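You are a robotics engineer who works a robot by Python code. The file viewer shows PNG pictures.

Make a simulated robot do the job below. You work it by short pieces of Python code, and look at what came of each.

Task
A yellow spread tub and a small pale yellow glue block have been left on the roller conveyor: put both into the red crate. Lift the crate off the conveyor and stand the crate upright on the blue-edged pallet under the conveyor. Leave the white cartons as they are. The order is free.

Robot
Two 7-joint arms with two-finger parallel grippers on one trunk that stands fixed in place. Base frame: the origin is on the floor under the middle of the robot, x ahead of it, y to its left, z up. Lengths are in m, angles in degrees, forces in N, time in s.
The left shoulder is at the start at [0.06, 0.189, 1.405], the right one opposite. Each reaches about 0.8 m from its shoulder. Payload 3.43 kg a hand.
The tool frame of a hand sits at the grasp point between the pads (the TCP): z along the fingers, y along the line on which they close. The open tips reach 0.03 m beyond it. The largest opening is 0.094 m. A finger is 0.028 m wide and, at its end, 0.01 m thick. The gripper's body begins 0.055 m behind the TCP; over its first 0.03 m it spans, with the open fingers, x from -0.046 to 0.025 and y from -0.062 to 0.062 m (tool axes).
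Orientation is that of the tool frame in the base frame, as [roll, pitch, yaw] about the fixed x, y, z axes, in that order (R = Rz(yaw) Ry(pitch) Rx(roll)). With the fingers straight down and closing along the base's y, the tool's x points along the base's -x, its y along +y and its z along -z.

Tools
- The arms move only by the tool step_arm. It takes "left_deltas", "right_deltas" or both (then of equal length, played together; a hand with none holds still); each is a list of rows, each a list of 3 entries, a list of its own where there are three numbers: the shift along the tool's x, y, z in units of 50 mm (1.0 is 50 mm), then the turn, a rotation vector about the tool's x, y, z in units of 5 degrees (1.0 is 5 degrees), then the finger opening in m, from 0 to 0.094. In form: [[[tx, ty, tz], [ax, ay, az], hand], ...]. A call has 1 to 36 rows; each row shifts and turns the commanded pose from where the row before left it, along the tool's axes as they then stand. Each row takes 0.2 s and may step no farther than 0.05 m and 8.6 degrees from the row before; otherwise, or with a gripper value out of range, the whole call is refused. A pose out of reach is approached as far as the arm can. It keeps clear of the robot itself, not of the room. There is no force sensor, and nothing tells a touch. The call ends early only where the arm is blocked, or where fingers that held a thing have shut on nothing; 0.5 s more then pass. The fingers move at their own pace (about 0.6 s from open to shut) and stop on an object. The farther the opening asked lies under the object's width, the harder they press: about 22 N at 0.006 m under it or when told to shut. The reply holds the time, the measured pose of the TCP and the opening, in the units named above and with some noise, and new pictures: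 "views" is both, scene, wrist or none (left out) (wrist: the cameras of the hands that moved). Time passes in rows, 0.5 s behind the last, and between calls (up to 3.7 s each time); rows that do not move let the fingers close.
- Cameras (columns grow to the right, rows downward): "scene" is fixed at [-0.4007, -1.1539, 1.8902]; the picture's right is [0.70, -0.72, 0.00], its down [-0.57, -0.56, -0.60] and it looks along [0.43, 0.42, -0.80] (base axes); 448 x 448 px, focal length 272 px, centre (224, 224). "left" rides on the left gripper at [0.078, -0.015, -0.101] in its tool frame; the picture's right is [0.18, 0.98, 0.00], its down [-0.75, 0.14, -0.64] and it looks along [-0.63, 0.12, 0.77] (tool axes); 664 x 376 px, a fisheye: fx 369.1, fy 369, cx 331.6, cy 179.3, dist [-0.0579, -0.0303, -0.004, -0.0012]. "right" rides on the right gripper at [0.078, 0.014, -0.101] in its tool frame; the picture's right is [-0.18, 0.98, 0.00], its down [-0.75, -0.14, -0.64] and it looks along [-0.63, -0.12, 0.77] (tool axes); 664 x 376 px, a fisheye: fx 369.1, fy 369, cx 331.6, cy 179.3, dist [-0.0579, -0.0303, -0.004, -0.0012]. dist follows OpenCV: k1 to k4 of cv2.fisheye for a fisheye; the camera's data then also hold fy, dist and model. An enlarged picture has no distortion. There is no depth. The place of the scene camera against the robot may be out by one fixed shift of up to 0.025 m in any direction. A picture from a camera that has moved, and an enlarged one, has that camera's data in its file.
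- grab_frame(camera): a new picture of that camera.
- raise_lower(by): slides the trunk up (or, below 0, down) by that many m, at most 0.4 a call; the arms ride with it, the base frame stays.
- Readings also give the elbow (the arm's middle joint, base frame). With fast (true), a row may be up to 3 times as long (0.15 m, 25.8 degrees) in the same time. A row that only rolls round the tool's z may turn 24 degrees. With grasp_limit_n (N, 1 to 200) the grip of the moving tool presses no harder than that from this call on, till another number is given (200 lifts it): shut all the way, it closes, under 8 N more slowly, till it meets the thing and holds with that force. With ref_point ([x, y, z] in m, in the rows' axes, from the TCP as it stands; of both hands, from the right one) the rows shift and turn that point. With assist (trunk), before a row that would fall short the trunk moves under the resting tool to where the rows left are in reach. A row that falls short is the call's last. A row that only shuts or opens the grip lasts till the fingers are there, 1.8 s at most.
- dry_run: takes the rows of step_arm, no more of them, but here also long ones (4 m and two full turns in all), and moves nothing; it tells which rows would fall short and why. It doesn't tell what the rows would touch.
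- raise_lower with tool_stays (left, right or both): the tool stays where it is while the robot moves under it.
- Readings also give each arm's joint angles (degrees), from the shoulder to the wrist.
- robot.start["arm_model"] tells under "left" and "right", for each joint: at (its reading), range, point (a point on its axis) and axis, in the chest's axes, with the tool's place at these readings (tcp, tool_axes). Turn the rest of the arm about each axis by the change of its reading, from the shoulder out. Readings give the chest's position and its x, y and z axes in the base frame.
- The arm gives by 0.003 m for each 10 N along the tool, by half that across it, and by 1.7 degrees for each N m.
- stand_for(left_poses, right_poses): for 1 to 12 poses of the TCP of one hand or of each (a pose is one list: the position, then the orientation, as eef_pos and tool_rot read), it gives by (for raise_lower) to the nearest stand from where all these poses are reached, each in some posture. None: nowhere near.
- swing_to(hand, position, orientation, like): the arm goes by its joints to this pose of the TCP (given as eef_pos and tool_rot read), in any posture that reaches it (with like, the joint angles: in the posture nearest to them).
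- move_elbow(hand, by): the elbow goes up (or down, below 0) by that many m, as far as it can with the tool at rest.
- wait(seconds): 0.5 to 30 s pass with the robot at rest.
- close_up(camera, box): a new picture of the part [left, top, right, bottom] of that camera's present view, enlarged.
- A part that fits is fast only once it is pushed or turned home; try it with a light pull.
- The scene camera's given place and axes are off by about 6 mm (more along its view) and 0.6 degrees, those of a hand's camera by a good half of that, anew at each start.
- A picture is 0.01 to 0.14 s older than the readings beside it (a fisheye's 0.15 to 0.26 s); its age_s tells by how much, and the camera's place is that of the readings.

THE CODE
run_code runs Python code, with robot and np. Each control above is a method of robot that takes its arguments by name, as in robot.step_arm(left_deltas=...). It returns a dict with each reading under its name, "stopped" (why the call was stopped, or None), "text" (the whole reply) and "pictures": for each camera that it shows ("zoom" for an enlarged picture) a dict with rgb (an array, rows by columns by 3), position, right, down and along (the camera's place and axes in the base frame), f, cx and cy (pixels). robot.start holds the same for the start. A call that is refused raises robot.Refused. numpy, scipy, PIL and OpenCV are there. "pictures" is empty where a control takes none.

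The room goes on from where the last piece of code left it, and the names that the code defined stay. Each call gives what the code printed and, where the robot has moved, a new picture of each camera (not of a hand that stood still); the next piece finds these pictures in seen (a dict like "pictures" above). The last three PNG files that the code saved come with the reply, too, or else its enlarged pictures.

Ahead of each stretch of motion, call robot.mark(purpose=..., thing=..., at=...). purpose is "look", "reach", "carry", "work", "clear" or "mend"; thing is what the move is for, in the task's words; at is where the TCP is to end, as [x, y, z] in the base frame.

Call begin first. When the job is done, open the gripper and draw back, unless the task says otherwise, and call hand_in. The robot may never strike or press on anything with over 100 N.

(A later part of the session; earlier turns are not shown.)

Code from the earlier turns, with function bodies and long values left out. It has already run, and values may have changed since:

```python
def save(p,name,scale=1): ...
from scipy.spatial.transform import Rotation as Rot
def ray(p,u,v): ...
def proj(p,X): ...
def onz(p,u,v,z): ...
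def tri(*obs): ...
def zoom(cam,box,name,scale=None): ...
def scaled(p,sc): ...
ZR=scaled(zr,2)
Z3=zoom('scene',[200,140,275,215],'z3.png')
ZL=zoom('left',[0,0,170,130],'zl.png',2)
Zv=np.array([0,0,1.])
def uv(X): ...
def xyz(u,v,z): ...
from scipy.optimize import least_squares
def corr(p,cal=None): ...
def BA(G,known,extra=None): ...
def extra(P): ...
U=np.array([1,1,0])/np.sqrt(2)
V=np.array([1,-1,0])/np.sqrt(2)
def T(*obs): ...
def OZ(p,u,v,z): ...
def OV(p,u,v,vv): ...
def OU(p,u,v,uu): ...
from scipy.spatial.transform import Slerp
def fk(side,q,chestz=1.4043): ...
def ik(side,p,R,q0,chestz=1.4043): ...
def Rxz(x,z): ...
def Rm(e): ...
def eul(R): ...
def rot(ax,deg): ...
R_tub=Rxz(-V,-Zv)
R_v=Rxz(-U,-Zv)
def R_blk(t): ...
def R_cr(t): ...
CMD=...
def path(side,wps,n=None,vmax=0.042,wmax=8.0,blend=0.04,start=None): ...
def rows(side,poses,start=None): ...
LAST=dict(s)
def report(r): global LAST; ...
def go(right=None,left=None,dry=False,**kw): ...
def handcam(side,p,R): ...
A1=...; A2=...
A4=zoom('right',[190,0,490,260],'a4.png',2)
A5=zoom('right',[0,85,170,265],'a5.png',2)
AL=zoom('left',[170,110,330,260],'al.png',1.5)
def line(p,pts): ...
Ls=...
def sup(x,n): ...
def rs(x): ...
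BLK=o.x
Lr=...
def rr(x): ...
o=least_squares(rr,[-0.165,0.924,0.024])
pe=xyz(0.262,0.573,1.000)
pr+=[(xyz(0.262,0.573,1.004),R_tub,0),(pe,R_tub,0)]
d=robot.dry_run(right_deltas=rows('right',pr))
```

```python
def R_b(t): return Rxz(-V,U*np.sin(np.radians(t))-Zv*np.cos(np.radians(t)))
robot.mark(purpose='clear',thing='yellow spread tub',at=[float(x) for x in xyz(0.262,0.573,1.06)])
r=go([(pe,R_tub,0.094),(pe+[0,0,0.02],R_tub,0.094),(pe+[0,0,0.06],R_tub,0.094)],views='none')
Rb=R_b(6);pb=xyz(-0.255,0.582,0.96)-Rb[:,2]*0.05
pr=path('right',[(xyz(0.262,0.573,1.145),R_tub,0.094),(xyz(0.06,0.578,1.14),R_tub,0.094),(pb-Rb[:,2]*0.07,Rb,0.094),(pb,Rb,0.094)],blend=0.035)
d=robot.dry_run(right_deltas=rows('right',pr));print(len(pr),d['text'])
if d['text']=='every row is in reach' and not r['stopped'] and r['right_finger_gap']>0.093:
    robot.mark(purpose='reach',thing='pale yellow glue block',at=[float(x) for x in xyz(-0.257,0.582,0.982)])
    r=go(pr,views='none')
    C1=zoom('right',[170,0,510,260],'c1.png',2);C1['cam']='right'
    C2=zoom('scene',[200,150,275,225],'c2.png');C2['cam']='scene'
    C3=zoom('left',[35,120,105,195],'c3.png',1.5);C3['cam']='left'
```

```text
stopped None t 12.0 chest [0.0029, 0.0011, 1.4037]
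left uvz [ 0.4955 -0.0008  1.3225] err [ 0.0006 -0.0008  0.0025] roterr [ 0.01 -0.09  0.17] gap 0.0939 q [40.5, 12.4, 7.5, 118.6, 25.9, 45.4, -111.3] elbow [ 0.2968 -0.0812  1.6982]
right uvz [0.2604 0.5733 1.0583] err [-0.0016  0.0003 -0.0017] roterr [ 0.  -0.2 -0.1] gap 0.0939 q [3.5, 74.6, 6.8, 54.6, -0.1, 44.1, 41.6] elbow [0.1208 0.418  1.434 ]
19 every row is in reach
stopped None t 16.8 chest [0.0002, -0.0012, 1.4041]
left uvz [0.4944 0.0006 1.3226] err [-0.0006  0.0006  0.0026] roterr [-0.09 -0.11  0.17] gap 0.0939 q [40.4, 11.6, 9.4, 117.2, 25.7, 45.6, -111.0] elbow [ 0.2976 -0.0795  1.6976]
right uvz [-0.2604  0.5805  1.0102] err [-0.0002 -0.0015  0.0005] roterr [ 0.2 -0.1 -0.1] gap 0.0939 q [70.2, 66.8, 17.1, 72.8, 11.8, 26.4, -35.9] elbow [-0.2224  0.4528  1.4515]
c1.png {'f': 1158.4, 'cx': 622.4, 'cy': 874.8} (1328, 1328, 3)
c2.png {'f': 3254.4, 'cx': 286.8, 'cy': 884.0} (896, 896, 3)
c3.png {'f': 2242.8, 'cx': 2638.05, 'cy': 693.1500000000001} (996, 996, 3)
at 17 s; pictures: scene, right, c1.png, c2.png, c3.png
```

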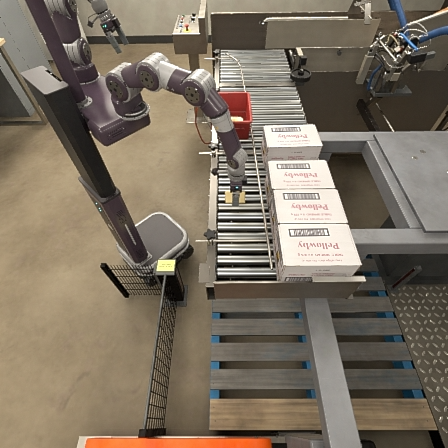

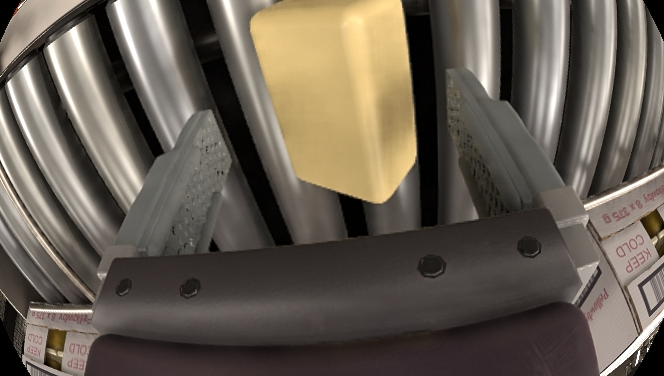

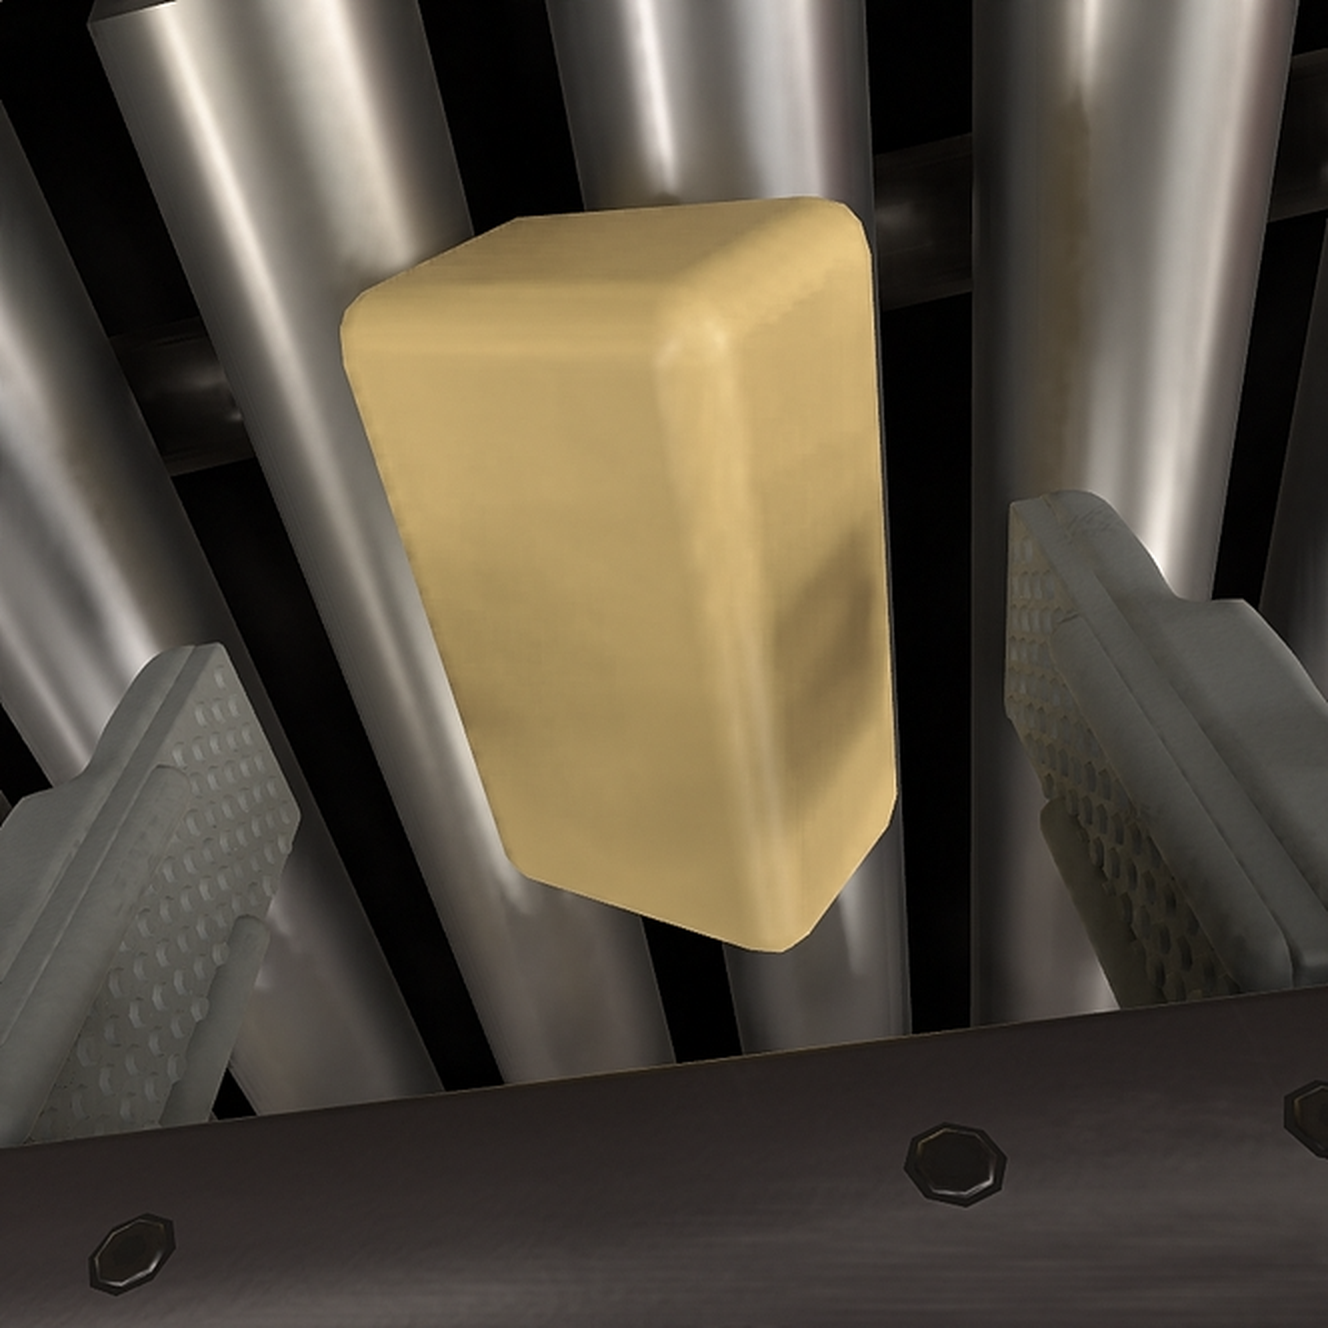

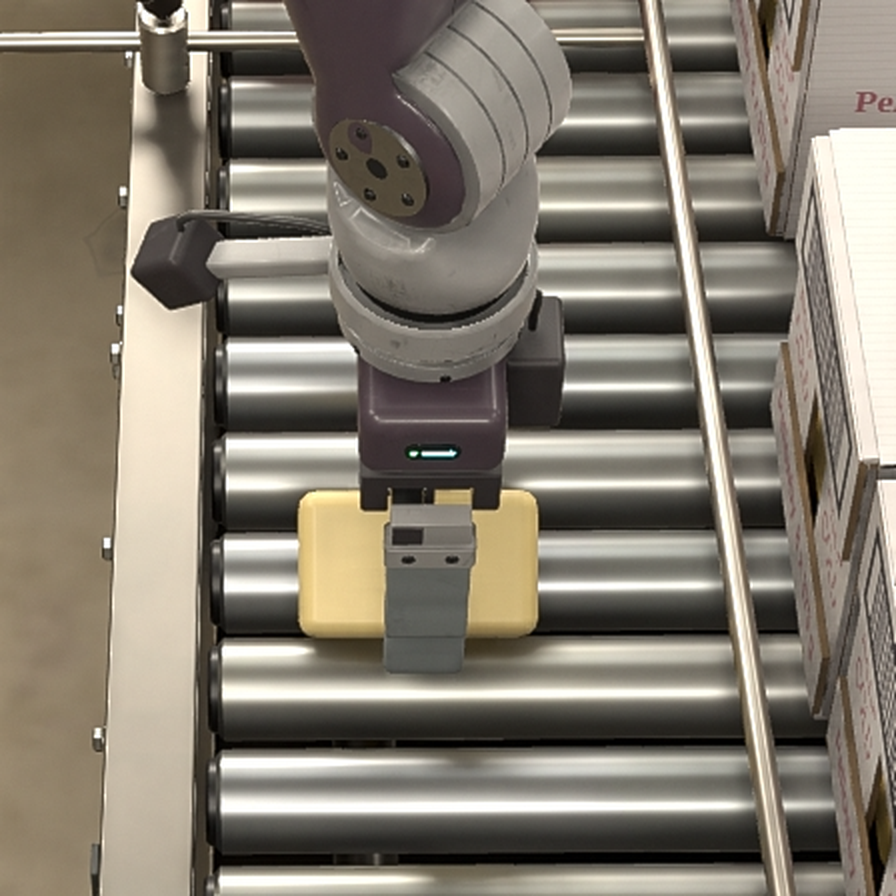

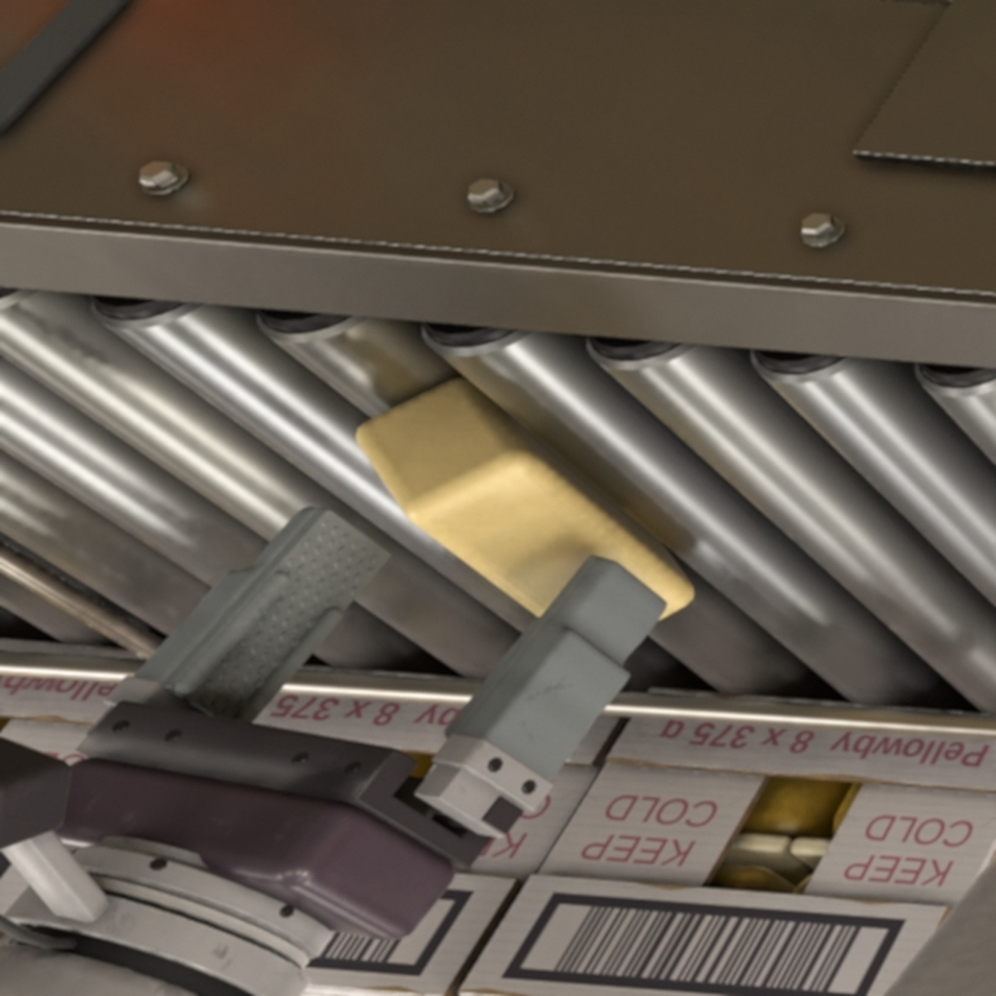

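```python
RLs=[(-1,C1,[(0,103),(443,1088)]),(0,C1,[(90,28),(503,1083)]),(0,C1,[(418,0),(678,1062)]),(1,C1,[(547,0),(744,1053)]),(1,C1,[(865,0),(912,1032)]),(2,C1,[(973,0),(973,1025)]),(2,C1,[(1297,0),(1213,595)]),
(-1,ZR,[(40,0),(2,570)]),(-1,ZR,[(243,0),(160,650)]),(0,ZR,[(292,20),(197,670)]),(0,ZR,[(476,80),(340,745)]),(1,ZR,[(524,135),(378,755)]),(1,ZR,[(681,210),(503,820)]),(2,ZR,[(728,265),(548,830)]),(2,ZR,[(864,345),(655,900)]),
(1,A2,[(720,150),(1105,705)]),(0,A2,[(486,208),(1020,825)]),(-1,A2,[(268,262),(940,912)]),
(1,A5,[(442,97),(1130,860)]),(0,A5,[(90,188),(1015,997)])]
RL_=[(i,*line(p,pts)) for i,p,pts in RLs]
def rr(x): return [(abs((np.array([x[0]+i*x[3],x[1]])-o)@np.array([-np.sin(an),np.cos(an)]))-x[2])*1000 for i,o,an,_ in RL_]
o=least_squares(rr,[-0.287,0.924,0.024,0.06]);print('roller',o.x,'top',o.x[1]+o.x[2],np.round(o.fun,1));ROL=o.x
Ls0=Ls
Ls=Ls0+[line(C1,[(343,360),(505,852)]),line(C1,[(870,260),(895,800)])]
o=least_squares(rs,BLK);print(o.x,np.degrees(o.x[4]),np.round(o.fun,1))
Ls=Ls[2:8]+Ls[10:]
o=least_squares(rs,BLK);print(o.x,np.degrees(o.x[4]),np.round(o.fun,1))
# end faces seen from the hand: their edges give the tilt
for vv,pp in [(0.536,[(365,292),(515,219),(790,197)]),(0.626,[(527,877),(752,948),(808,935),(887,828)])]:
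    Q=[OV(C1,u,v,vv) for u,v in pp];print(Q,[round(float(np.degrees(np.arctan2(b[2]-a[2],b[0]-a[0]))),1) for a,b in zip(Q[:-1],Q[1:])])
pt=np.array(LAST['right_eef_pos']);Rt=Rm(LAST['right_tool_rot']);print('cam rel',Rt.T@(C1['position']-pt))
```

```text
roller [-0.2849  0.9307  0.0193  0.0542] top 0.9499519624076397 [ 0.9 -0.9  1.  -0.6  0.2  0.1 -0.4  0.9 -0.8  0.9 -0.   0.4 -0.4  0.1
 -0.4  0.2  0.6  1.  -1.4 -1.3]
[-0.2536  0.9606  0.0561  0.0392  0.758 ] 43.431264711157944 [-1.6  1.3  0.8  0.4  1.  -0.7 -0.4 -1.6  1.   1.2 -2.9  1.5]
[-0.2517  0.9637  0.0529  0.0391  0.725 ] 41.53828998996285 [ 1.3 -0.   0.6 -0.5 -1.2  0.4 -0.9  0.4]
[array([-0.2764,  0.536 ,  0.9614]), array([-0.2584,  0.536 ,  0.9397]), array([-0.2281,  0.536 ,  0.9654])] [-50.4, 40.3]
[array([-0.28  ,  0.626 ,  0.9585]), array([-0.2472,  0.626 ,  0.9858]), array([-0.2389,  0.626 ,  0.9855]), array([-0.2219,  0.626 ,  0.9654])] [39.8, -1.9, -49.7]
cam rel [ 0.0781  0.0149 -0.1004]
at 17 s; pictures: none, as the robot has not moved
```

```python
pg=xyz(-0.2545,0.582,0.9845)
pr=path('right',[(pg,Rb,0.082)],n=3)+[(pg,Rb,0.082),(pg,Rb,0.0)]
r=go(pr,grasp_limit_n=12,views='none')
C4=zoom('right',[170,0,510,260],'c4.png',1.5);C4['cam']='right'
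C5=zoom('left',[35,120,105,195],'c5.png',1.5);C5['cam']='left'
```

```text
stopped None t 18.8 chest [0.0001, -0.0009, 1.4041]
left uvz [0.4944 0.0004 1.3226] err [-0.0006  0.0004  0.0026] roterr [-0.09 -0.11  0.17] gap 0.0939 q [40.4, 11.6, 9.4, 117.2, 25.7, 45.6, -111.0] elbow [ 0.2976 -0.0795  1.6976]
right uvz [-0.2541  0.5804  0.985 ] err [ 0.0004 -0.0016  0.0005] roterr [ 0.1 -0.   0.1] gap 0.0673 q [69.6, 70.9, 17.2, 69.7, 12.8, 25.3, -36.3] elbow [-0.2199  0.4564  1.4269]
c4.png {'f': 868.8000000000001, 'cx': 466.79999999999995, 'cy': 656.0999999999999} (996, 996, 3)
c5.png {'f': 2242.8, 'cx': 2638.05, 'cy': 693.1500000000001} (996, 996, 3)
at 19 s; pictures: scene, right, c4.png, c5.png
```

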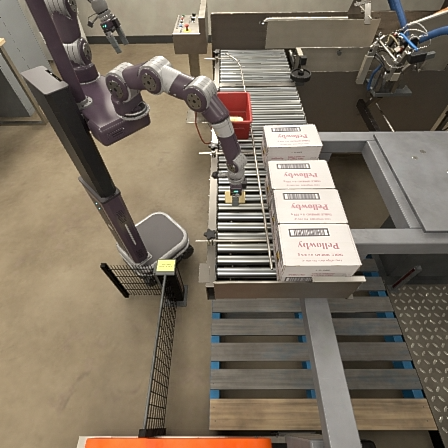

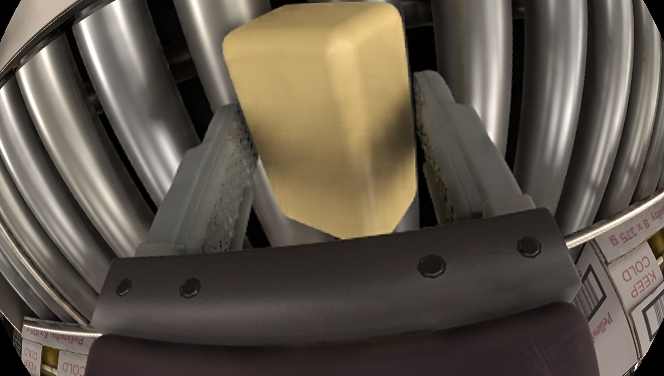

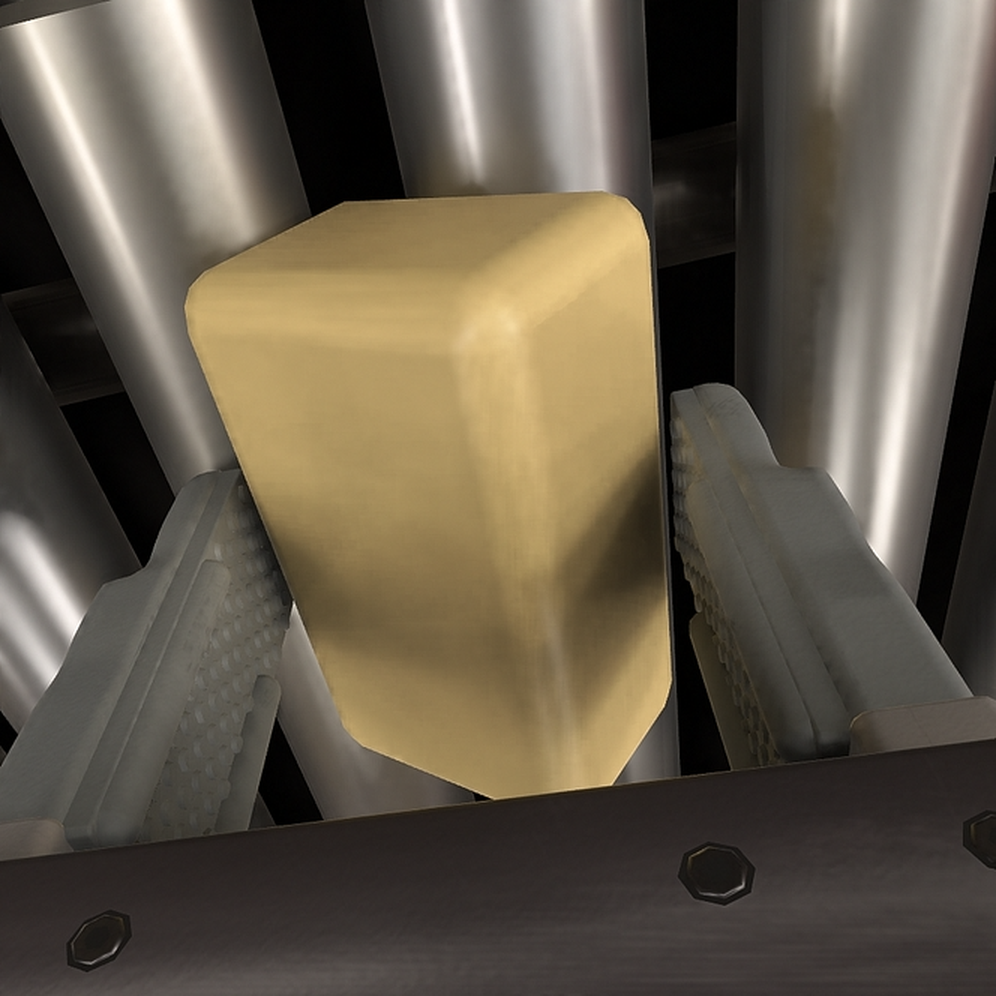

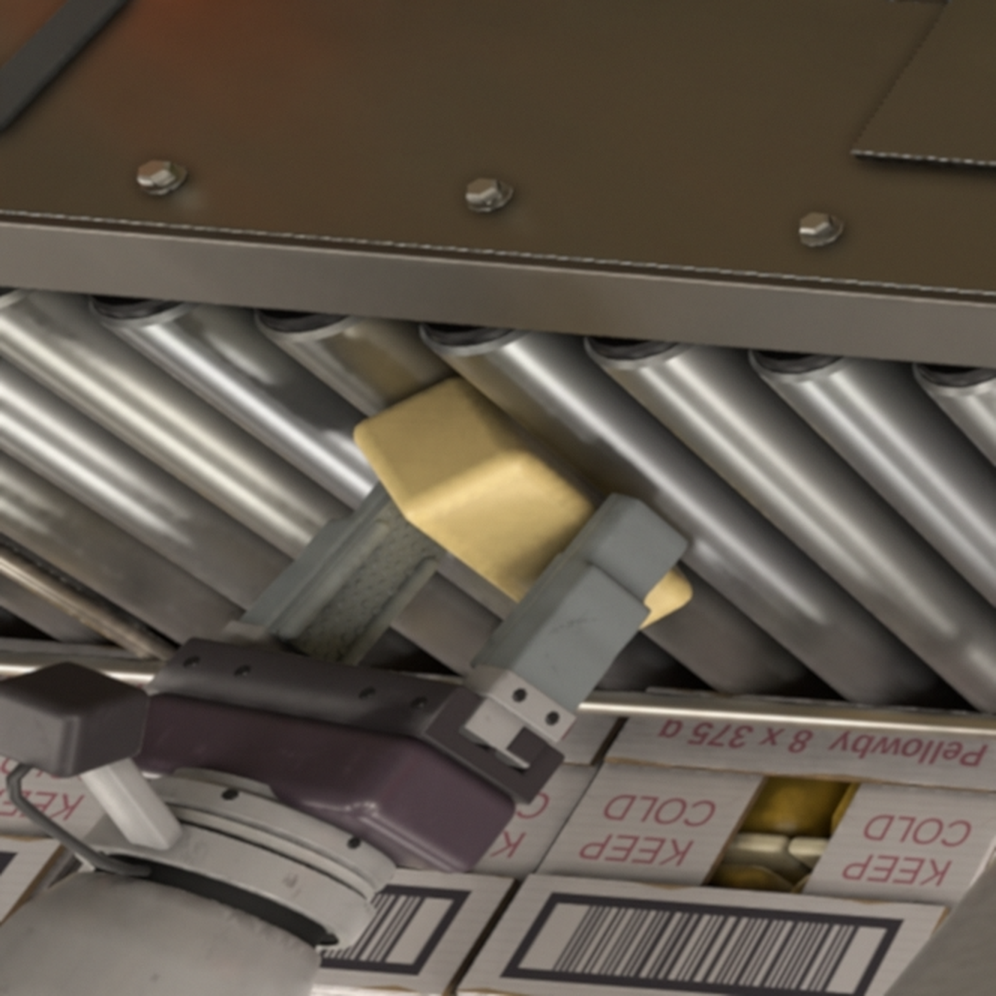

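```python
Rp=R_cr(18);pe=xyz(0.365,0.593,1.004)
def mix(Ra,Rb_,t): return Slerp([0,1],Rot.from_matrix([Ra,Rb_]))(t).as_matrix()
wp=[(xyz(-0.2545,0.582,1.05),Rb,0),(xyz(-0.03,0.58,1.15),mix(Rb,Rp,0.4),0),(xyz(0.26,0.59,1.155),mix(Rb,Rp,0.9),0),(xyz(0.365,0.593,1.10),Rp,0),(pe+[0,0,0.01],Rp,0)]
pr=path('right',wp,vmax=0.036,blend=0.03)+[(pe+[0,0,0.003],Rp,0),(pe,Rp,0)]
q=LAST['right_joint angles']
for p,R,g in pr[::2]:
    q,e=ik('right',p,R,q);print(uv(p),np.round(q),round(e,1))
d=robot.dry_run(right_deltas=rows('right',pr));print(len(pr),d['text'])
```

```text
[-0.2545  0.582   0.9962] [ 69.  69.  17.  71.  13.  26. -36.] 0.0
[-0.2454  0.5819  1.0487] [ 68.  60.  17.  78.  12.  28. -36.] 0.0
[-0.1863  0.5814  1.0804] [ 61.  53.  18.  84.  12.  29. -38.] 0.0
[-0.1223  0.5808  1.1089] [ 53.  49.  18.  88.  13.  32. -40.] 0.0
[-0.0582  0.5803  1.1374] [ 44.  45.  17.  89.  13.  36. -41.] 0.0
[0.0092 0.5814 1.1507] [ 35.  46.  15.  86.  13.  42. -42.] 0.0
[0.0792 0.5838 1.1519] [ 27.  52.  12.  79.  13.  48. -44.] 0.0
[0.1492 0.5862 1.1531] [ 19.  68. -12.  80.  13.  55. -46.] 0.6
[0.2193 0.5886 1.1543] [ 12.  72. -12.  73.  13.  55. -49.] 19.0
[0.286  0.5907 1.1414] [  7.  77. -12.  62.  14.  55. -52.] 36.8
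[0.3472 0.5925 1.1084] [  2.  87. -12.  48.  14.  55. -52.] 54.1
[0.365 0.593 1.049] [  1.  97. -12.  36.  14.  55. -52.] 61.9
[0.365 0.593 1.014] [  1. 103. -12.  30.  14.  55. -52.] 65.4
[0.365 0.593 1.004] [  1. 105. -12.  28.  14.  55. -52.] 66.8
27 right hand would fall short: row 16, 17, 18, 19, 20, 21, 22 (row 16: joint 6 at its end (1 is at the shoulder); short by 0.031 m and 5.0 degrees; no clear posture reaches the last pose from here; with assist the robot looks for a place from which the rows are in reach)
at 19 s; pictures: scene
```

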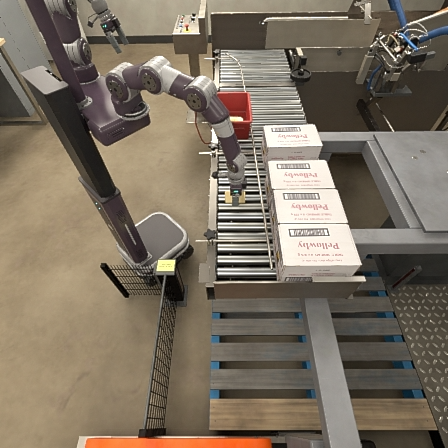

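```python
Rp=R_cr(-18);pe=xyz(0.365,0.593,1.004)
print(uv(Rp[:,2]),uv(Rp[:,1]),'block e1 ->',uv(Rp@Rb.T@xyz(np.cos(np.radians(40)),0,np.sin(np.radians(40)))))
wp=[(xyz(-0.2545,0.582,1.05),Rb,0),(xyz(-0.03,0.58,1.15),mix(Rb,Rp,0.4),0),(xyz(0.26,0.59,1.155),mix(Rb,Rp,0.9),0),(xyz(0.365,0.593,1.10),Rp,0),(pe+[0,0,0.01],Rp,0)]
pr=path('right',wp,vmax=0.036,blend=0.03)+[(pe+[0,0,0.003],Rp,0),(pe,Rp,0)]
q=LAST['right_joint angles']
for p,R,g in pr:
    q,e=ik('right',p,R,q);print(uv(p),np.round(q),round(e,1))
d=robot.dry_run(right_deltas=rows('right',pr));print(len(pr),d['text'])
```

```text
[ 0.      0.309  -0.9511] [ 0.     -0.9511 -0.309 ] block e1 -> [-0.     -0.9613  0.2756]
[-0.2545  0.582   0.9962] [ 69.  69.  17.  71.  13.  26. -36.] 0.0
[-0.2545  0.582   1.0195] [ 69.  65.  17.  74.  12.  27. -36.] 0.0
[-0.2454  0.5819  1.0487] [ 68.  60.  18.  78.  12.  27. -35.] 0.0
[-0.2183  0.5817  1.0661] [ 65.  55.  19.  83.  12.  24. -36.] 0.0
[-0.1863  0.5814  1.0804] [ 60.  51.  20.  87.  11.  21. -36.] 0.0
[-0.1543  0.5811  1.0946] [ 55.  47.  21.  91.  10.  19. -36.] 0.0
[-0.1223  0.5808  1.1089] [ 51.  44.  22.  94.   8.  18. -34.] 0.0
[-0.0902  0.5805  1.1232] [ 46.  41.  21.  96.   5.  17. -31.] 0.0
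[-0.0582  0.5803  1.1374] [ 40.  39.  21.  98.   1.  17. -27.] 0.0
[-0.0254  0.5804  1.1479] [ 35.  37.  21.  98.  -3.  18. -24.] 0.0
[0.0092 0.5814 1.1507] [ 30.  37.  21.  97.  -7.  18. -20.] 0.0
[0.0442 0.5826 1.1513] [ 25.  38.  20.  95. -12.  19. -16.] 0.0
[0.0792 0.5838 1.1519] [ 20.  40.  20.  93. -15.  20. -14.] 0.0
[0.1142 0.585  1.1525] [ 15.  42.  19.  89. -17.  22. -13.] 0.0
[0.1492 0.5862 1.1531] [ 11.  44.  18.  86. -19.  24. -13.] 0.0
[0.1843 0.5874 1.1537] [  7.  47.  16.  81. -20.  27. -14.] 0.0
[0.2193 0.5886 1.1543] [  4.  51.  14.  76. -21.  30. -16.] 0.0
[0.2537 0.5898 1.1525] [  1.  56.  11.  71. -21.  34. -19.] 0.0
[0.286  0.5907 1.1414] [ -2.  62.   8.  63. -21.  37. -21.] 0.0
[0.317  0.5916 1.1251] [ -4.  70.   5.  55. -20.  41. -23.] 0.0
[0.3472 0.5925 1.1084] [ -6.  81.  -0.  43. -19.  47. -26.] 0.0
[0.3635 0.593  1.0832] [ -7.  94.  -6.  29. -18.  54. -29.] 0.0
[0.365 0.593 1.049] [ -7. 105. -12.  21. -17.  55. -29.] 3.8
[0.365  0.593  1.0257] [ -7. 108. -12.  20. -17.  53. -29.] 8.4
[0.365 0.593 1.014] [ -7. 109. -12.  20. -18.  51. -29.] 11.0
[0.365 0.593 1.007] [ -7. 110. -12.  20. -18.  50. -28.] 12.7
[0.365 0.593 1.004] [ -7. 110. -12.  20. -18.  49. -28.] 13.4
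27 right hand would fall short: row 24, 26 (row 24: joint 6 at its end (1 is at the shoulder); short by 0.024 m and 0.0 degrees; the last pose is in reach with the trunk moved by -0.1 m; with assist the robot looks for a place from which the rows are in reach)
at 19 s; pictures: scene
```

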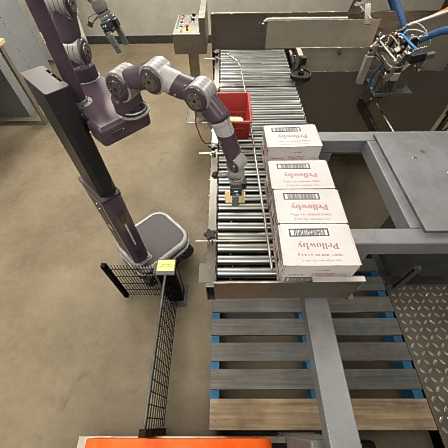

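```python
q0=[0,70,5,60,0,45,-30]
for dz in (0.06,0.07,0.085):
    cz=1.404-dz;print('trunk',cz)
    for n,p,R in [('blk',xyz(0.361,0.59,1.004),Rp),('up',xyz(0.33,0.56,1.12),R_cr(-10)),('pre',xyz(0.308,0.488,1.115),R_cr(0)),('grip',xyz(0.308,0.488,1.025),R_cr(0)),('grip8',xyz(0.308,0.482,1.025),R_cr(8)),('lift8',xyz(0.308,0.482,1.065),R_cr(8)),('lift12',xyz(0.308,0.478,1.065),R_cr(12)),('back',xyz(0.35,0.21,1.09),R_cr(10)),('back2',xyz(0.35,0.21,1.12),R_cr(10))]:
        q,e=ik('right',p,R,q0,cz);print(' ',n,np.round(q),round(e,1))
R180=Rxz(V,U*np.sin(np.radians(20))-Zv*np.cos(np.radians(20)))
print(ik('right',xyz(0.357,0.556,1.004),R180,[0,70,5,60,0,45,-130]))
```

```text
trunk 1.3439999999999999
  blk [ -7.  96.  -7.  29. -18.  52. -28.] 0.0
  up [ -5.  65.   1.  58. -10.  50. -34.] 0.0
  pre [ -7.  55.   6.  72.   0.  47. -38.] 0.0
  grip [ -7.  67.   8.  66.   0.  40. -38.] 0.0
  grip8 [ -5.  70.   6.  61.   8.  48. -46.] 0.0
  lift8 [ -5.  65.   5.  65.   8.  51. -45.] 0.0
  lift12 [ -4.  67.   4.  63.  11.  55. -48.] 0.0
  back [-36.  47.  13.  87.  17.  35. -23.] 0.0
  back2 [-36.  44.  11.  89.  16.  39. -22.] 0.0
trunk 1.3339999999999999
  blk [ -7.  93.  -6.  32. -18.  51. -28.] 0.0
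  up [ -5.  64.   1.  58. -10.  51. -34.] 0.0
  pre [ -7.  54.   5.  73.   0.  48. -38.] 0.0
  grip [ -7.  65.   8.  67.   0.  40. -38.] 0.0
  grip8 [ -5.  69.   6.  62.   8.  49. -46.] 0.0
  lift8 [ -5.  63.   5.  65.   8.  51. -45.] 0.0
  lift12 [ -4.  70.  -5.  69.  11.  55. -48.] 0.0
  back [-36.  46.  13.  88.  17.  36. -23.] 0.0
  back2 [-36.  43.  11.  89.  16.  40. -21.] 0.0
trunk 1.319
  blk [ -7.  89.  -5.  35. -18.  51. -27.] 0.0
  up [ -5.  63.   0.  59. -10.  52. -34.] 0.0
  pre [ -7.  53.   5.  73.   0.  49. -38.] 0.0
  grip [ -7.  63.   8.  68.   0.  41. -38.] 0.0
  grip8 [ -5.  67.   6.  63.   8.  50. -45.] 0.0
  lift8 [ -5.  62.   5.  66.   8.  53. -45.] 0.0
  lift12 [ -4.  71. -12.  74.  11.  55. -48.] 1.6
  back [-36.  44.  12.  89.  16.  38. -22.] 0.0
  back2 [-36.  41.  10.  90.  15.  41. -21.] 0.0
(array([   0.1234,   91.2524,    2.9596,   38.6744,   24.8592,   35.3195,
       -154.0391]), np.float64(0.0033461149339383714))
at 19 s; pictures: none, as the robot has not moved
```

```python
pe=xyz(0.361,0.591,1.004)
wp=[(xyz(-0.2545,0.582,1.05),Rb,0),(xyz(-0.03,0.58,1.15),mix(Rb,Rp,0.4),0),(xyz(0.26,0.59,1.155),mix(Rb,Rp,0.92),0),(pe+[0,0,0.08],Rp,0)]
pr=path('right',wp,vmax=0.036,blend=0.04)
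d=robot.dry_run(right_deltas=rows('right',pr));print(len(pr),d['text'])
if d['text']=='every row is in reach':
    robot.mark(purpose='carry',thing='pale yellow glue block',at=[float(x) for x in pe])
    r=go(pr,views='none')
    D1=zoom('right',[60,0,620,260],'d1.png',2);D1['cam']='right'
    D2=zoom('scene',[195,70,280,155],'d2.png');D2['cam']='scene'
```

```text
23 every row is in reach
stopped None t 24.4 chest [0.0025, 0.0011, 1.4039]
left uvz [ 0.4964 -0.0017  1.3218] err [ 0.0014 -0.0017  0.0018] roterr [-0.1  -0.01  0.2 ] gap 0.0939 q [40.6, 11.3, 9.4, 117.5, 25.8, 45.6, -111.2] elbow [ 0.2931 -0.0811  1.6976]
right uvz [0.3607 0.5905 1.0831] err [-0.0003 -0.0005 -0.0009] roterr [ 0.  -0.1 -0.2] gap 0.0673 q [-7.0, 88.2, -2.0, 34.1, -18.7, 49.9, -26.9] elbow [0.1592 0.3709 1.3882]
d1.png {'f': 513.6, 'cx': 614.8, 'cy': 804.2} (1328, 1328, 3)
d2.png {'f': 2871.6, 'cx': 305.6, 'cy': 1623.4} (896, 896, 3)
at 24 s; pictures: scene, right, d1.png, d2.png
```

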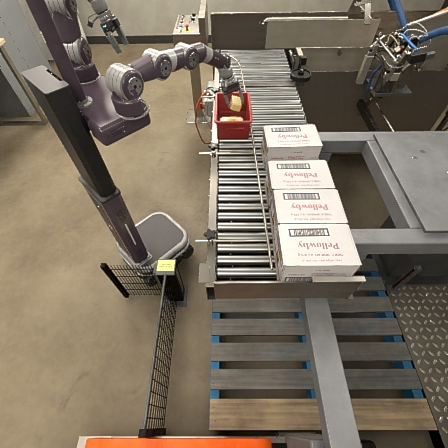

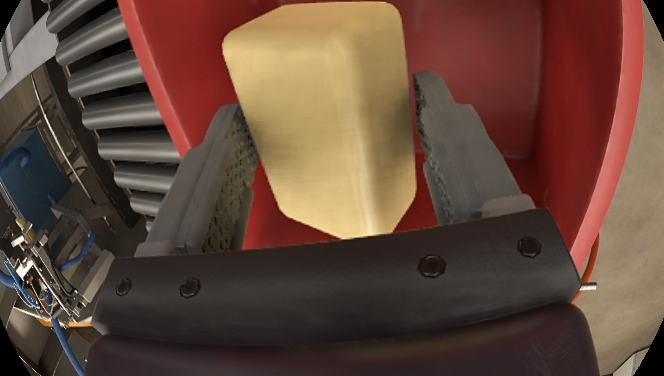

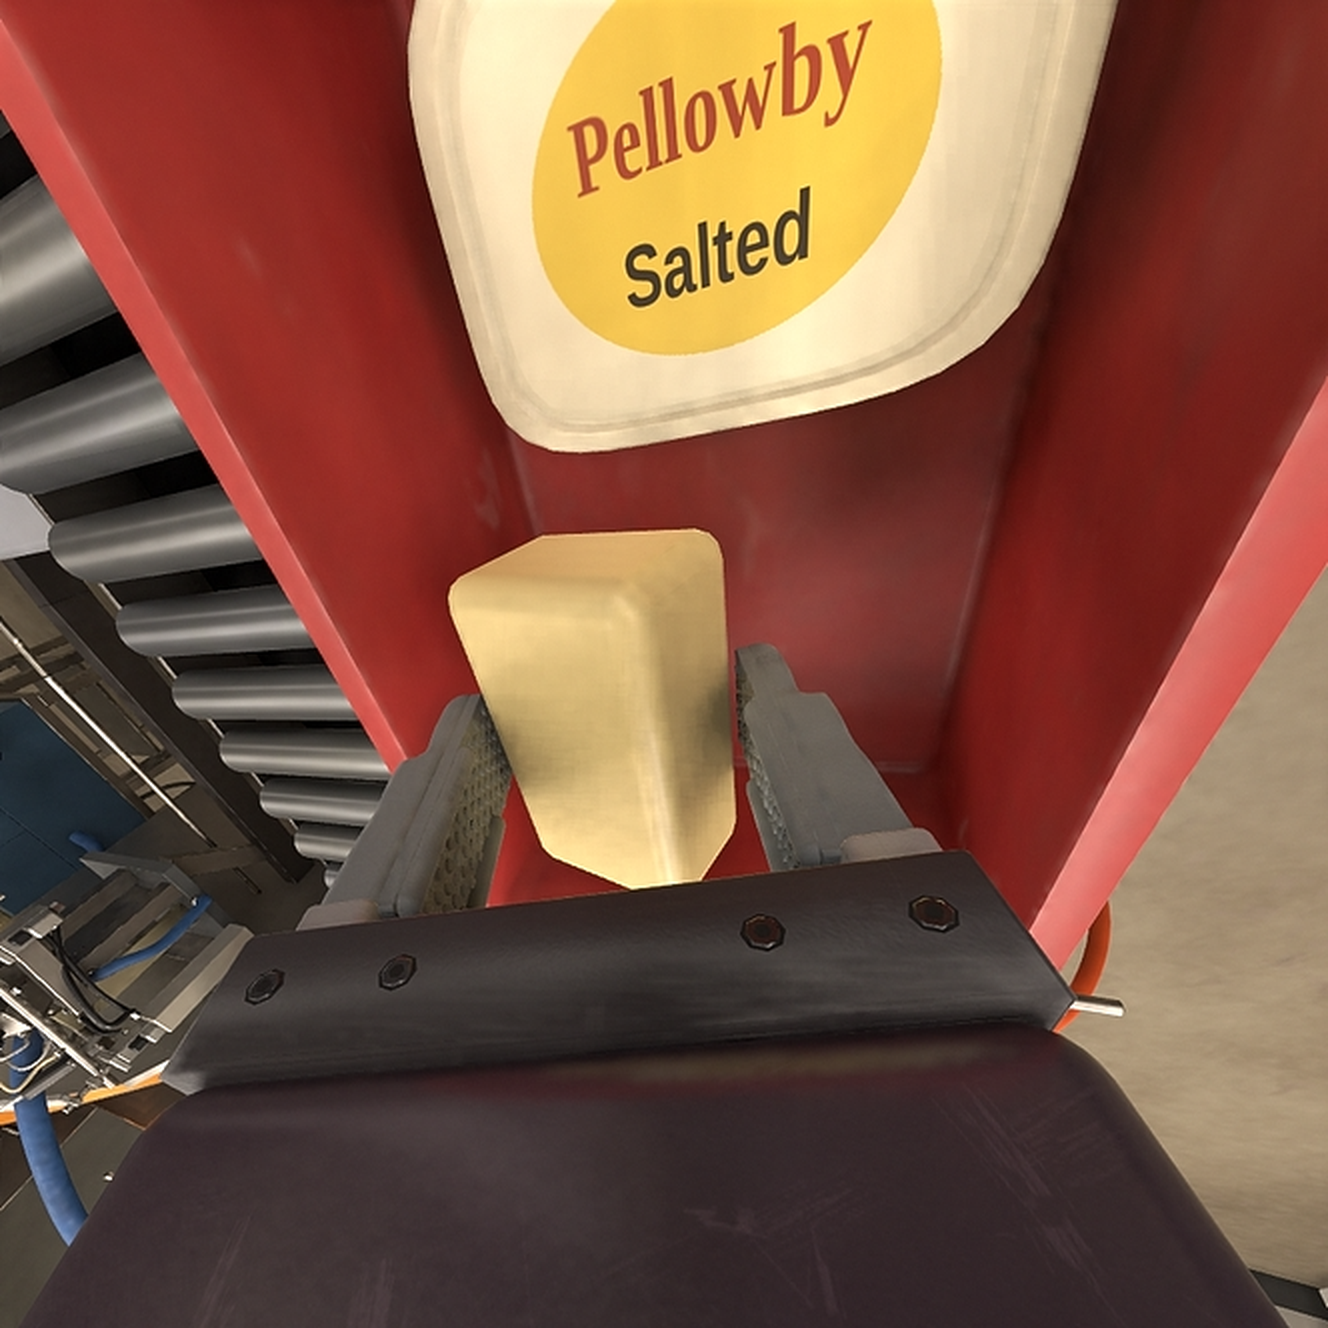

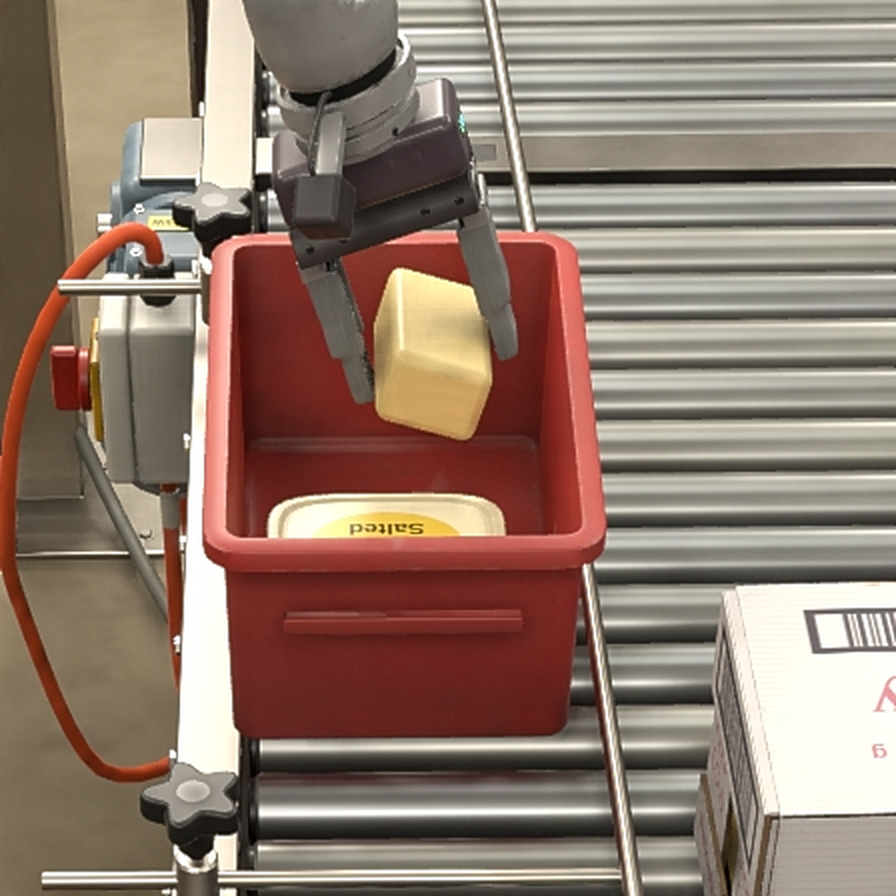

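```python
tb=OZ(D1,740,426,1.012);print('tub edge',tb)
print('block end',uv(CMD['right'][0])[0]-0.045)
for n,(u,v) in {'in1':(1328,378),'in2':(1031,935),'out1':(1328,565),'out2':(1062,978),'far in':(0,25),'far in2':(410,757),'far out':(0,108),'far out2':(392,775)}.items(): print(n,OZ(D1,u,v,1.069))
if tb[0]<0.311:
    r=robot.raise_lower(by=-0.07)
    for sd in CMD: CMD[sd][0]=CMD[sd][0]+[0,0,-0.07]
    report(r)
    pr=[(pe+[0,0,0.004],Rp,0),(pe,Rp,0)]
    if not r['stopped'] and abs(r['right_eef_pos'][2]-CMD['right'][0][2])<0.003:
        r=go(pr,views='none')
    D3=zoom('right',[60,0,620,260],'d3.png',1.5);D3['cam']='right'
    D4=zoom('scene',[195,70,280,155],'d4.png');D4['cam']='scene'
```

```text
tub edge [0.3066 0.5695 1.012 ]
block end 0.3159999999999999
in1 [0.3075 0.4937 1.069 ]
in2 [0.4178 0.4934 1.069 ]
out1 [0.3295 0.4832 1.069 ]
out2 [0.4341 0.4824 1.069 ]
far in [0.2343 0.6671 1.069 ]
far in2 [0.369  0.6652 1.069 ]
far out [0.2395 0.6769 1.069 ]
far out2 [0.3769 0.6771 1.069 ]
stopped None t 26.0 chest [0.0043, 0.0006, 1.3377]
left uvz [ 0.4965 -0.001   1.2532] err [ 0.0016 -0.001   0.0032] roterr [0.1  0.01 0.2 ] gap 0.0939 q [40.6, 11.6, 9.4, 117.6, 25.9, 45.1, -111.4] elbow [ 0.294  -0.0793  1.63  ]
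right uvz [0.3601 0.5926 1.0142] err [-0.0009  0.0016  0.0002] roterr [ 0.  -0.1 -0.2] gap 0.0673 q [-7.0, 89.9, -5.2, 35.7, -18.7, 49.8, -26.9] elbow [0.1608 0.3752 1.3218]
stopped None t 26.8 chest [0.0045, 0.0007, 1.3378]
left uvz [ 0.496  -0.0011  1.2538] err [ 0.0011 -0.0011  0.0038] roterr [0.1  0.01 0.2 ] gap 0.0939 q [40.6, 11.6, 9.4, 117.6, 26.0, 45.1, -111.5] elbow [ 0.294  -0.0793  1.63  ]
right uvz [0.3618 0.5923 1.0055] err [0.0008 0.0013 0.0015] roterr [-0.1 -0.1  0. ] gap 0.0673 q [-7.1, 92.3, -5.7, 33.4, -18.7, 50.2, -27.0] elbow [0.1608 0.3719 1.3042]
d3.png {'f': 385.20000000000005, 'cx': 461.09999999999997, 'cy': 603.1500000000001} (996, 996, 3)
d4.png {'f': 2871.6, 'cx': 305.6, 'cy': 1623.4} (896, 896, 3)
at 27 s; pictures: scene, right, left, d3.png, d4.png
```

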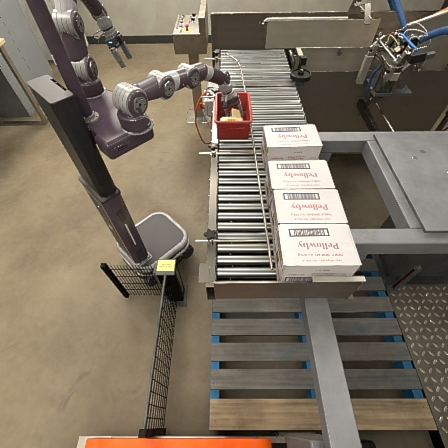

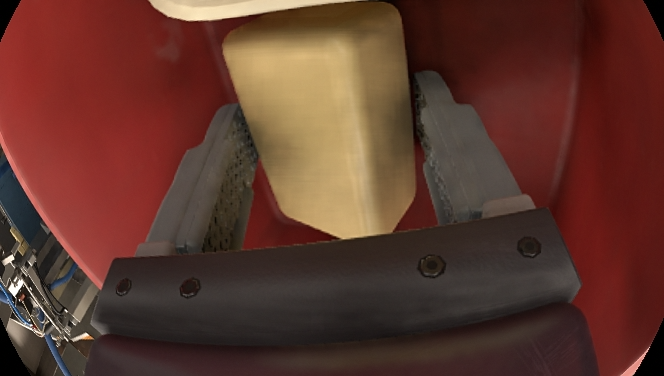

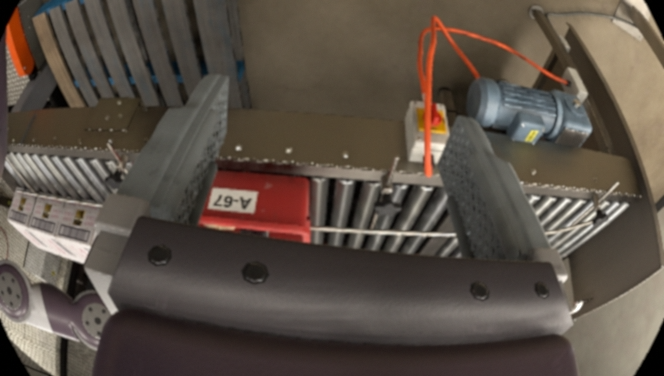

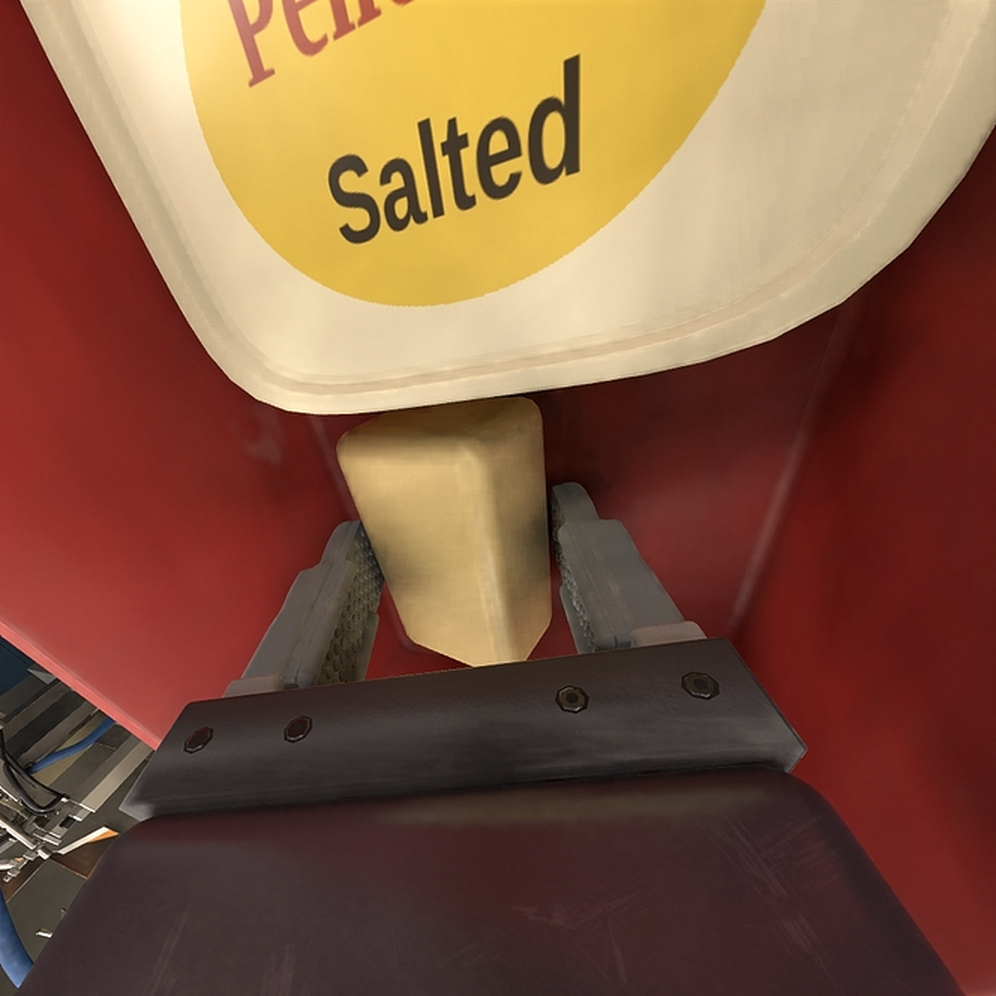

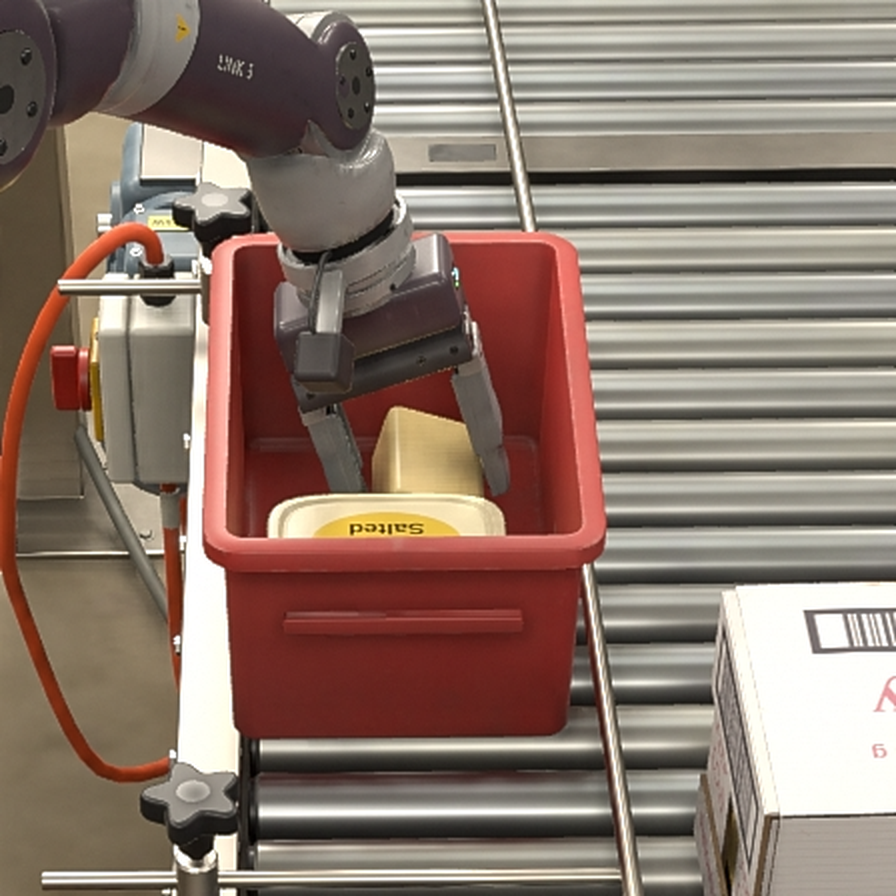

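```python
up=pe-Rp[:,2]*0.06
pre=xyz(0.318,0.488,1.108)
p1=[(pe,Rp,0.088),(pe-Rp[:,2]*0.015,Rp,0.088),(pe-Rp[:,2]*0.04,Rp,0.088)]
p2=path('right',[(pe-Rp[:,2]*0.125,R_cr(-12),0.075),(pre+[0,0,0.018],R_v,0.024),(pre,R_v,0.024)],blend=0.03,start=p1[-1],vmax=0.036)
d=robot.dry_run(right_deltas=rows('right',p1+p2));print(len(p2),d['text'])
for p,R,g in p2: print(uv(p),round(g,3),'near tip',uv(p+R@[0,g/2+0.01,0.03]))
if d['text']=='every row is in reach':
    robot.mark(purpose='clear',thing='pale yellow glue block',at=[float(x) for x in p1[-1][0]])
    r=go(p1,views='none')
    if not r['stopped'] and r['right_finger_gap']>0.085:
        robot.mark(purpose='reach',thing='red crate',at=[float(x) for x in xyz(0.318,0.488,1.029)])
        r=go(p2,views='none',grasp_limit_n=200)
    E1=zoom('right',[60,0,620,260],'e1.png',2);E1['cam']='right'
    E2=zoom('scene',[195,70,280,155],'e2.png');E2['cam']='scene'
```

```text
8 every row is in reach
[0.361  0.5755 1.0516] 0.086 near tip [0.361  0.5336 1.0071]
[0.361  0.5693 1.0706] 0.083 near tip [0.361  0.5278 1.0277]
[0.3609 0.5599 1.0991] 0.079 near tip [0.3609 0.5191 1.0582]
[0.3553 0.5454 1.1184] 0.072 near tip [0.3553 0.506  1.0804]
[0.3414 0.523  1.1243] 0.052 near tip [0.3414 0.4908 1.0904]
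[0.3247 0.498  1.1255] 0.032 near tip [0.3247 0.4731 1.0947]
[0.318 0.488 1.118] 0.024 near tip [0.318 0.466 1.088]
[0.318 0.488 1.108] 0.024 near tip [0.318 0.466 1.078]
stopped None t 28.1 chest [0.002, 0.0009, 1.3379]
left uvz [ 0.4962 -0.0009  1.2519] err [ 0.0012 -0.0009  0.0019] roterr [ 0.01 -0.09  0.27] gap 0.0939 q [40.5, 11.7, 9.4, 117.6, 26.0, 45.1, -111.4] elbow [ 0.2964 -0.0815  1.6293]
right uvz [0.3591 0.5771 1.0432] err [-0.0019 -0.0016  0.0012] roterr [-0.2 -0.2 -0.1] gap 0.0875 q [-8.2, 79.3, -1.0, 46.6, -20.4, 45.9, -23.7] elbow [0.1619 0.3651 1.3652]
stopped None t 30.1 chest [0.0031, 0.0006, 1.3381]
left uvz [ 0.4974 -0.0004  1.2516] err [ 0.0025 -0.0004  0.0016] roterr [ 0.02 -0.19  0.24] gap 0.0939 q [40.5, 11.7, 9.4, 117.5, 26.0, 45.1, -111.4] elbow [ 0.2964 -0.0815  1.6293]
right uvz [0.3183 0.4871 1.1072] err [ 0.0003 -0.0009 -0.0008] roterr [-0.3 -0.1  0.2] gap 0.0237 q [-7.7, 56.3, 5.1, 71.0, -0.3, 47.4, -37.1] elbow [0.1389 0.3503 1.4699]
e1.png {'f': 513.6, 'cx': 614.8, 'cy': 804.2} (1328, 1328, 3)
e2.png {'f': 2871.6, 'cx': 305.6, 'cy': 1623.4} (896, 896, 3)
at 30 s; pictures: scene, right, e1.png, e2.png
```

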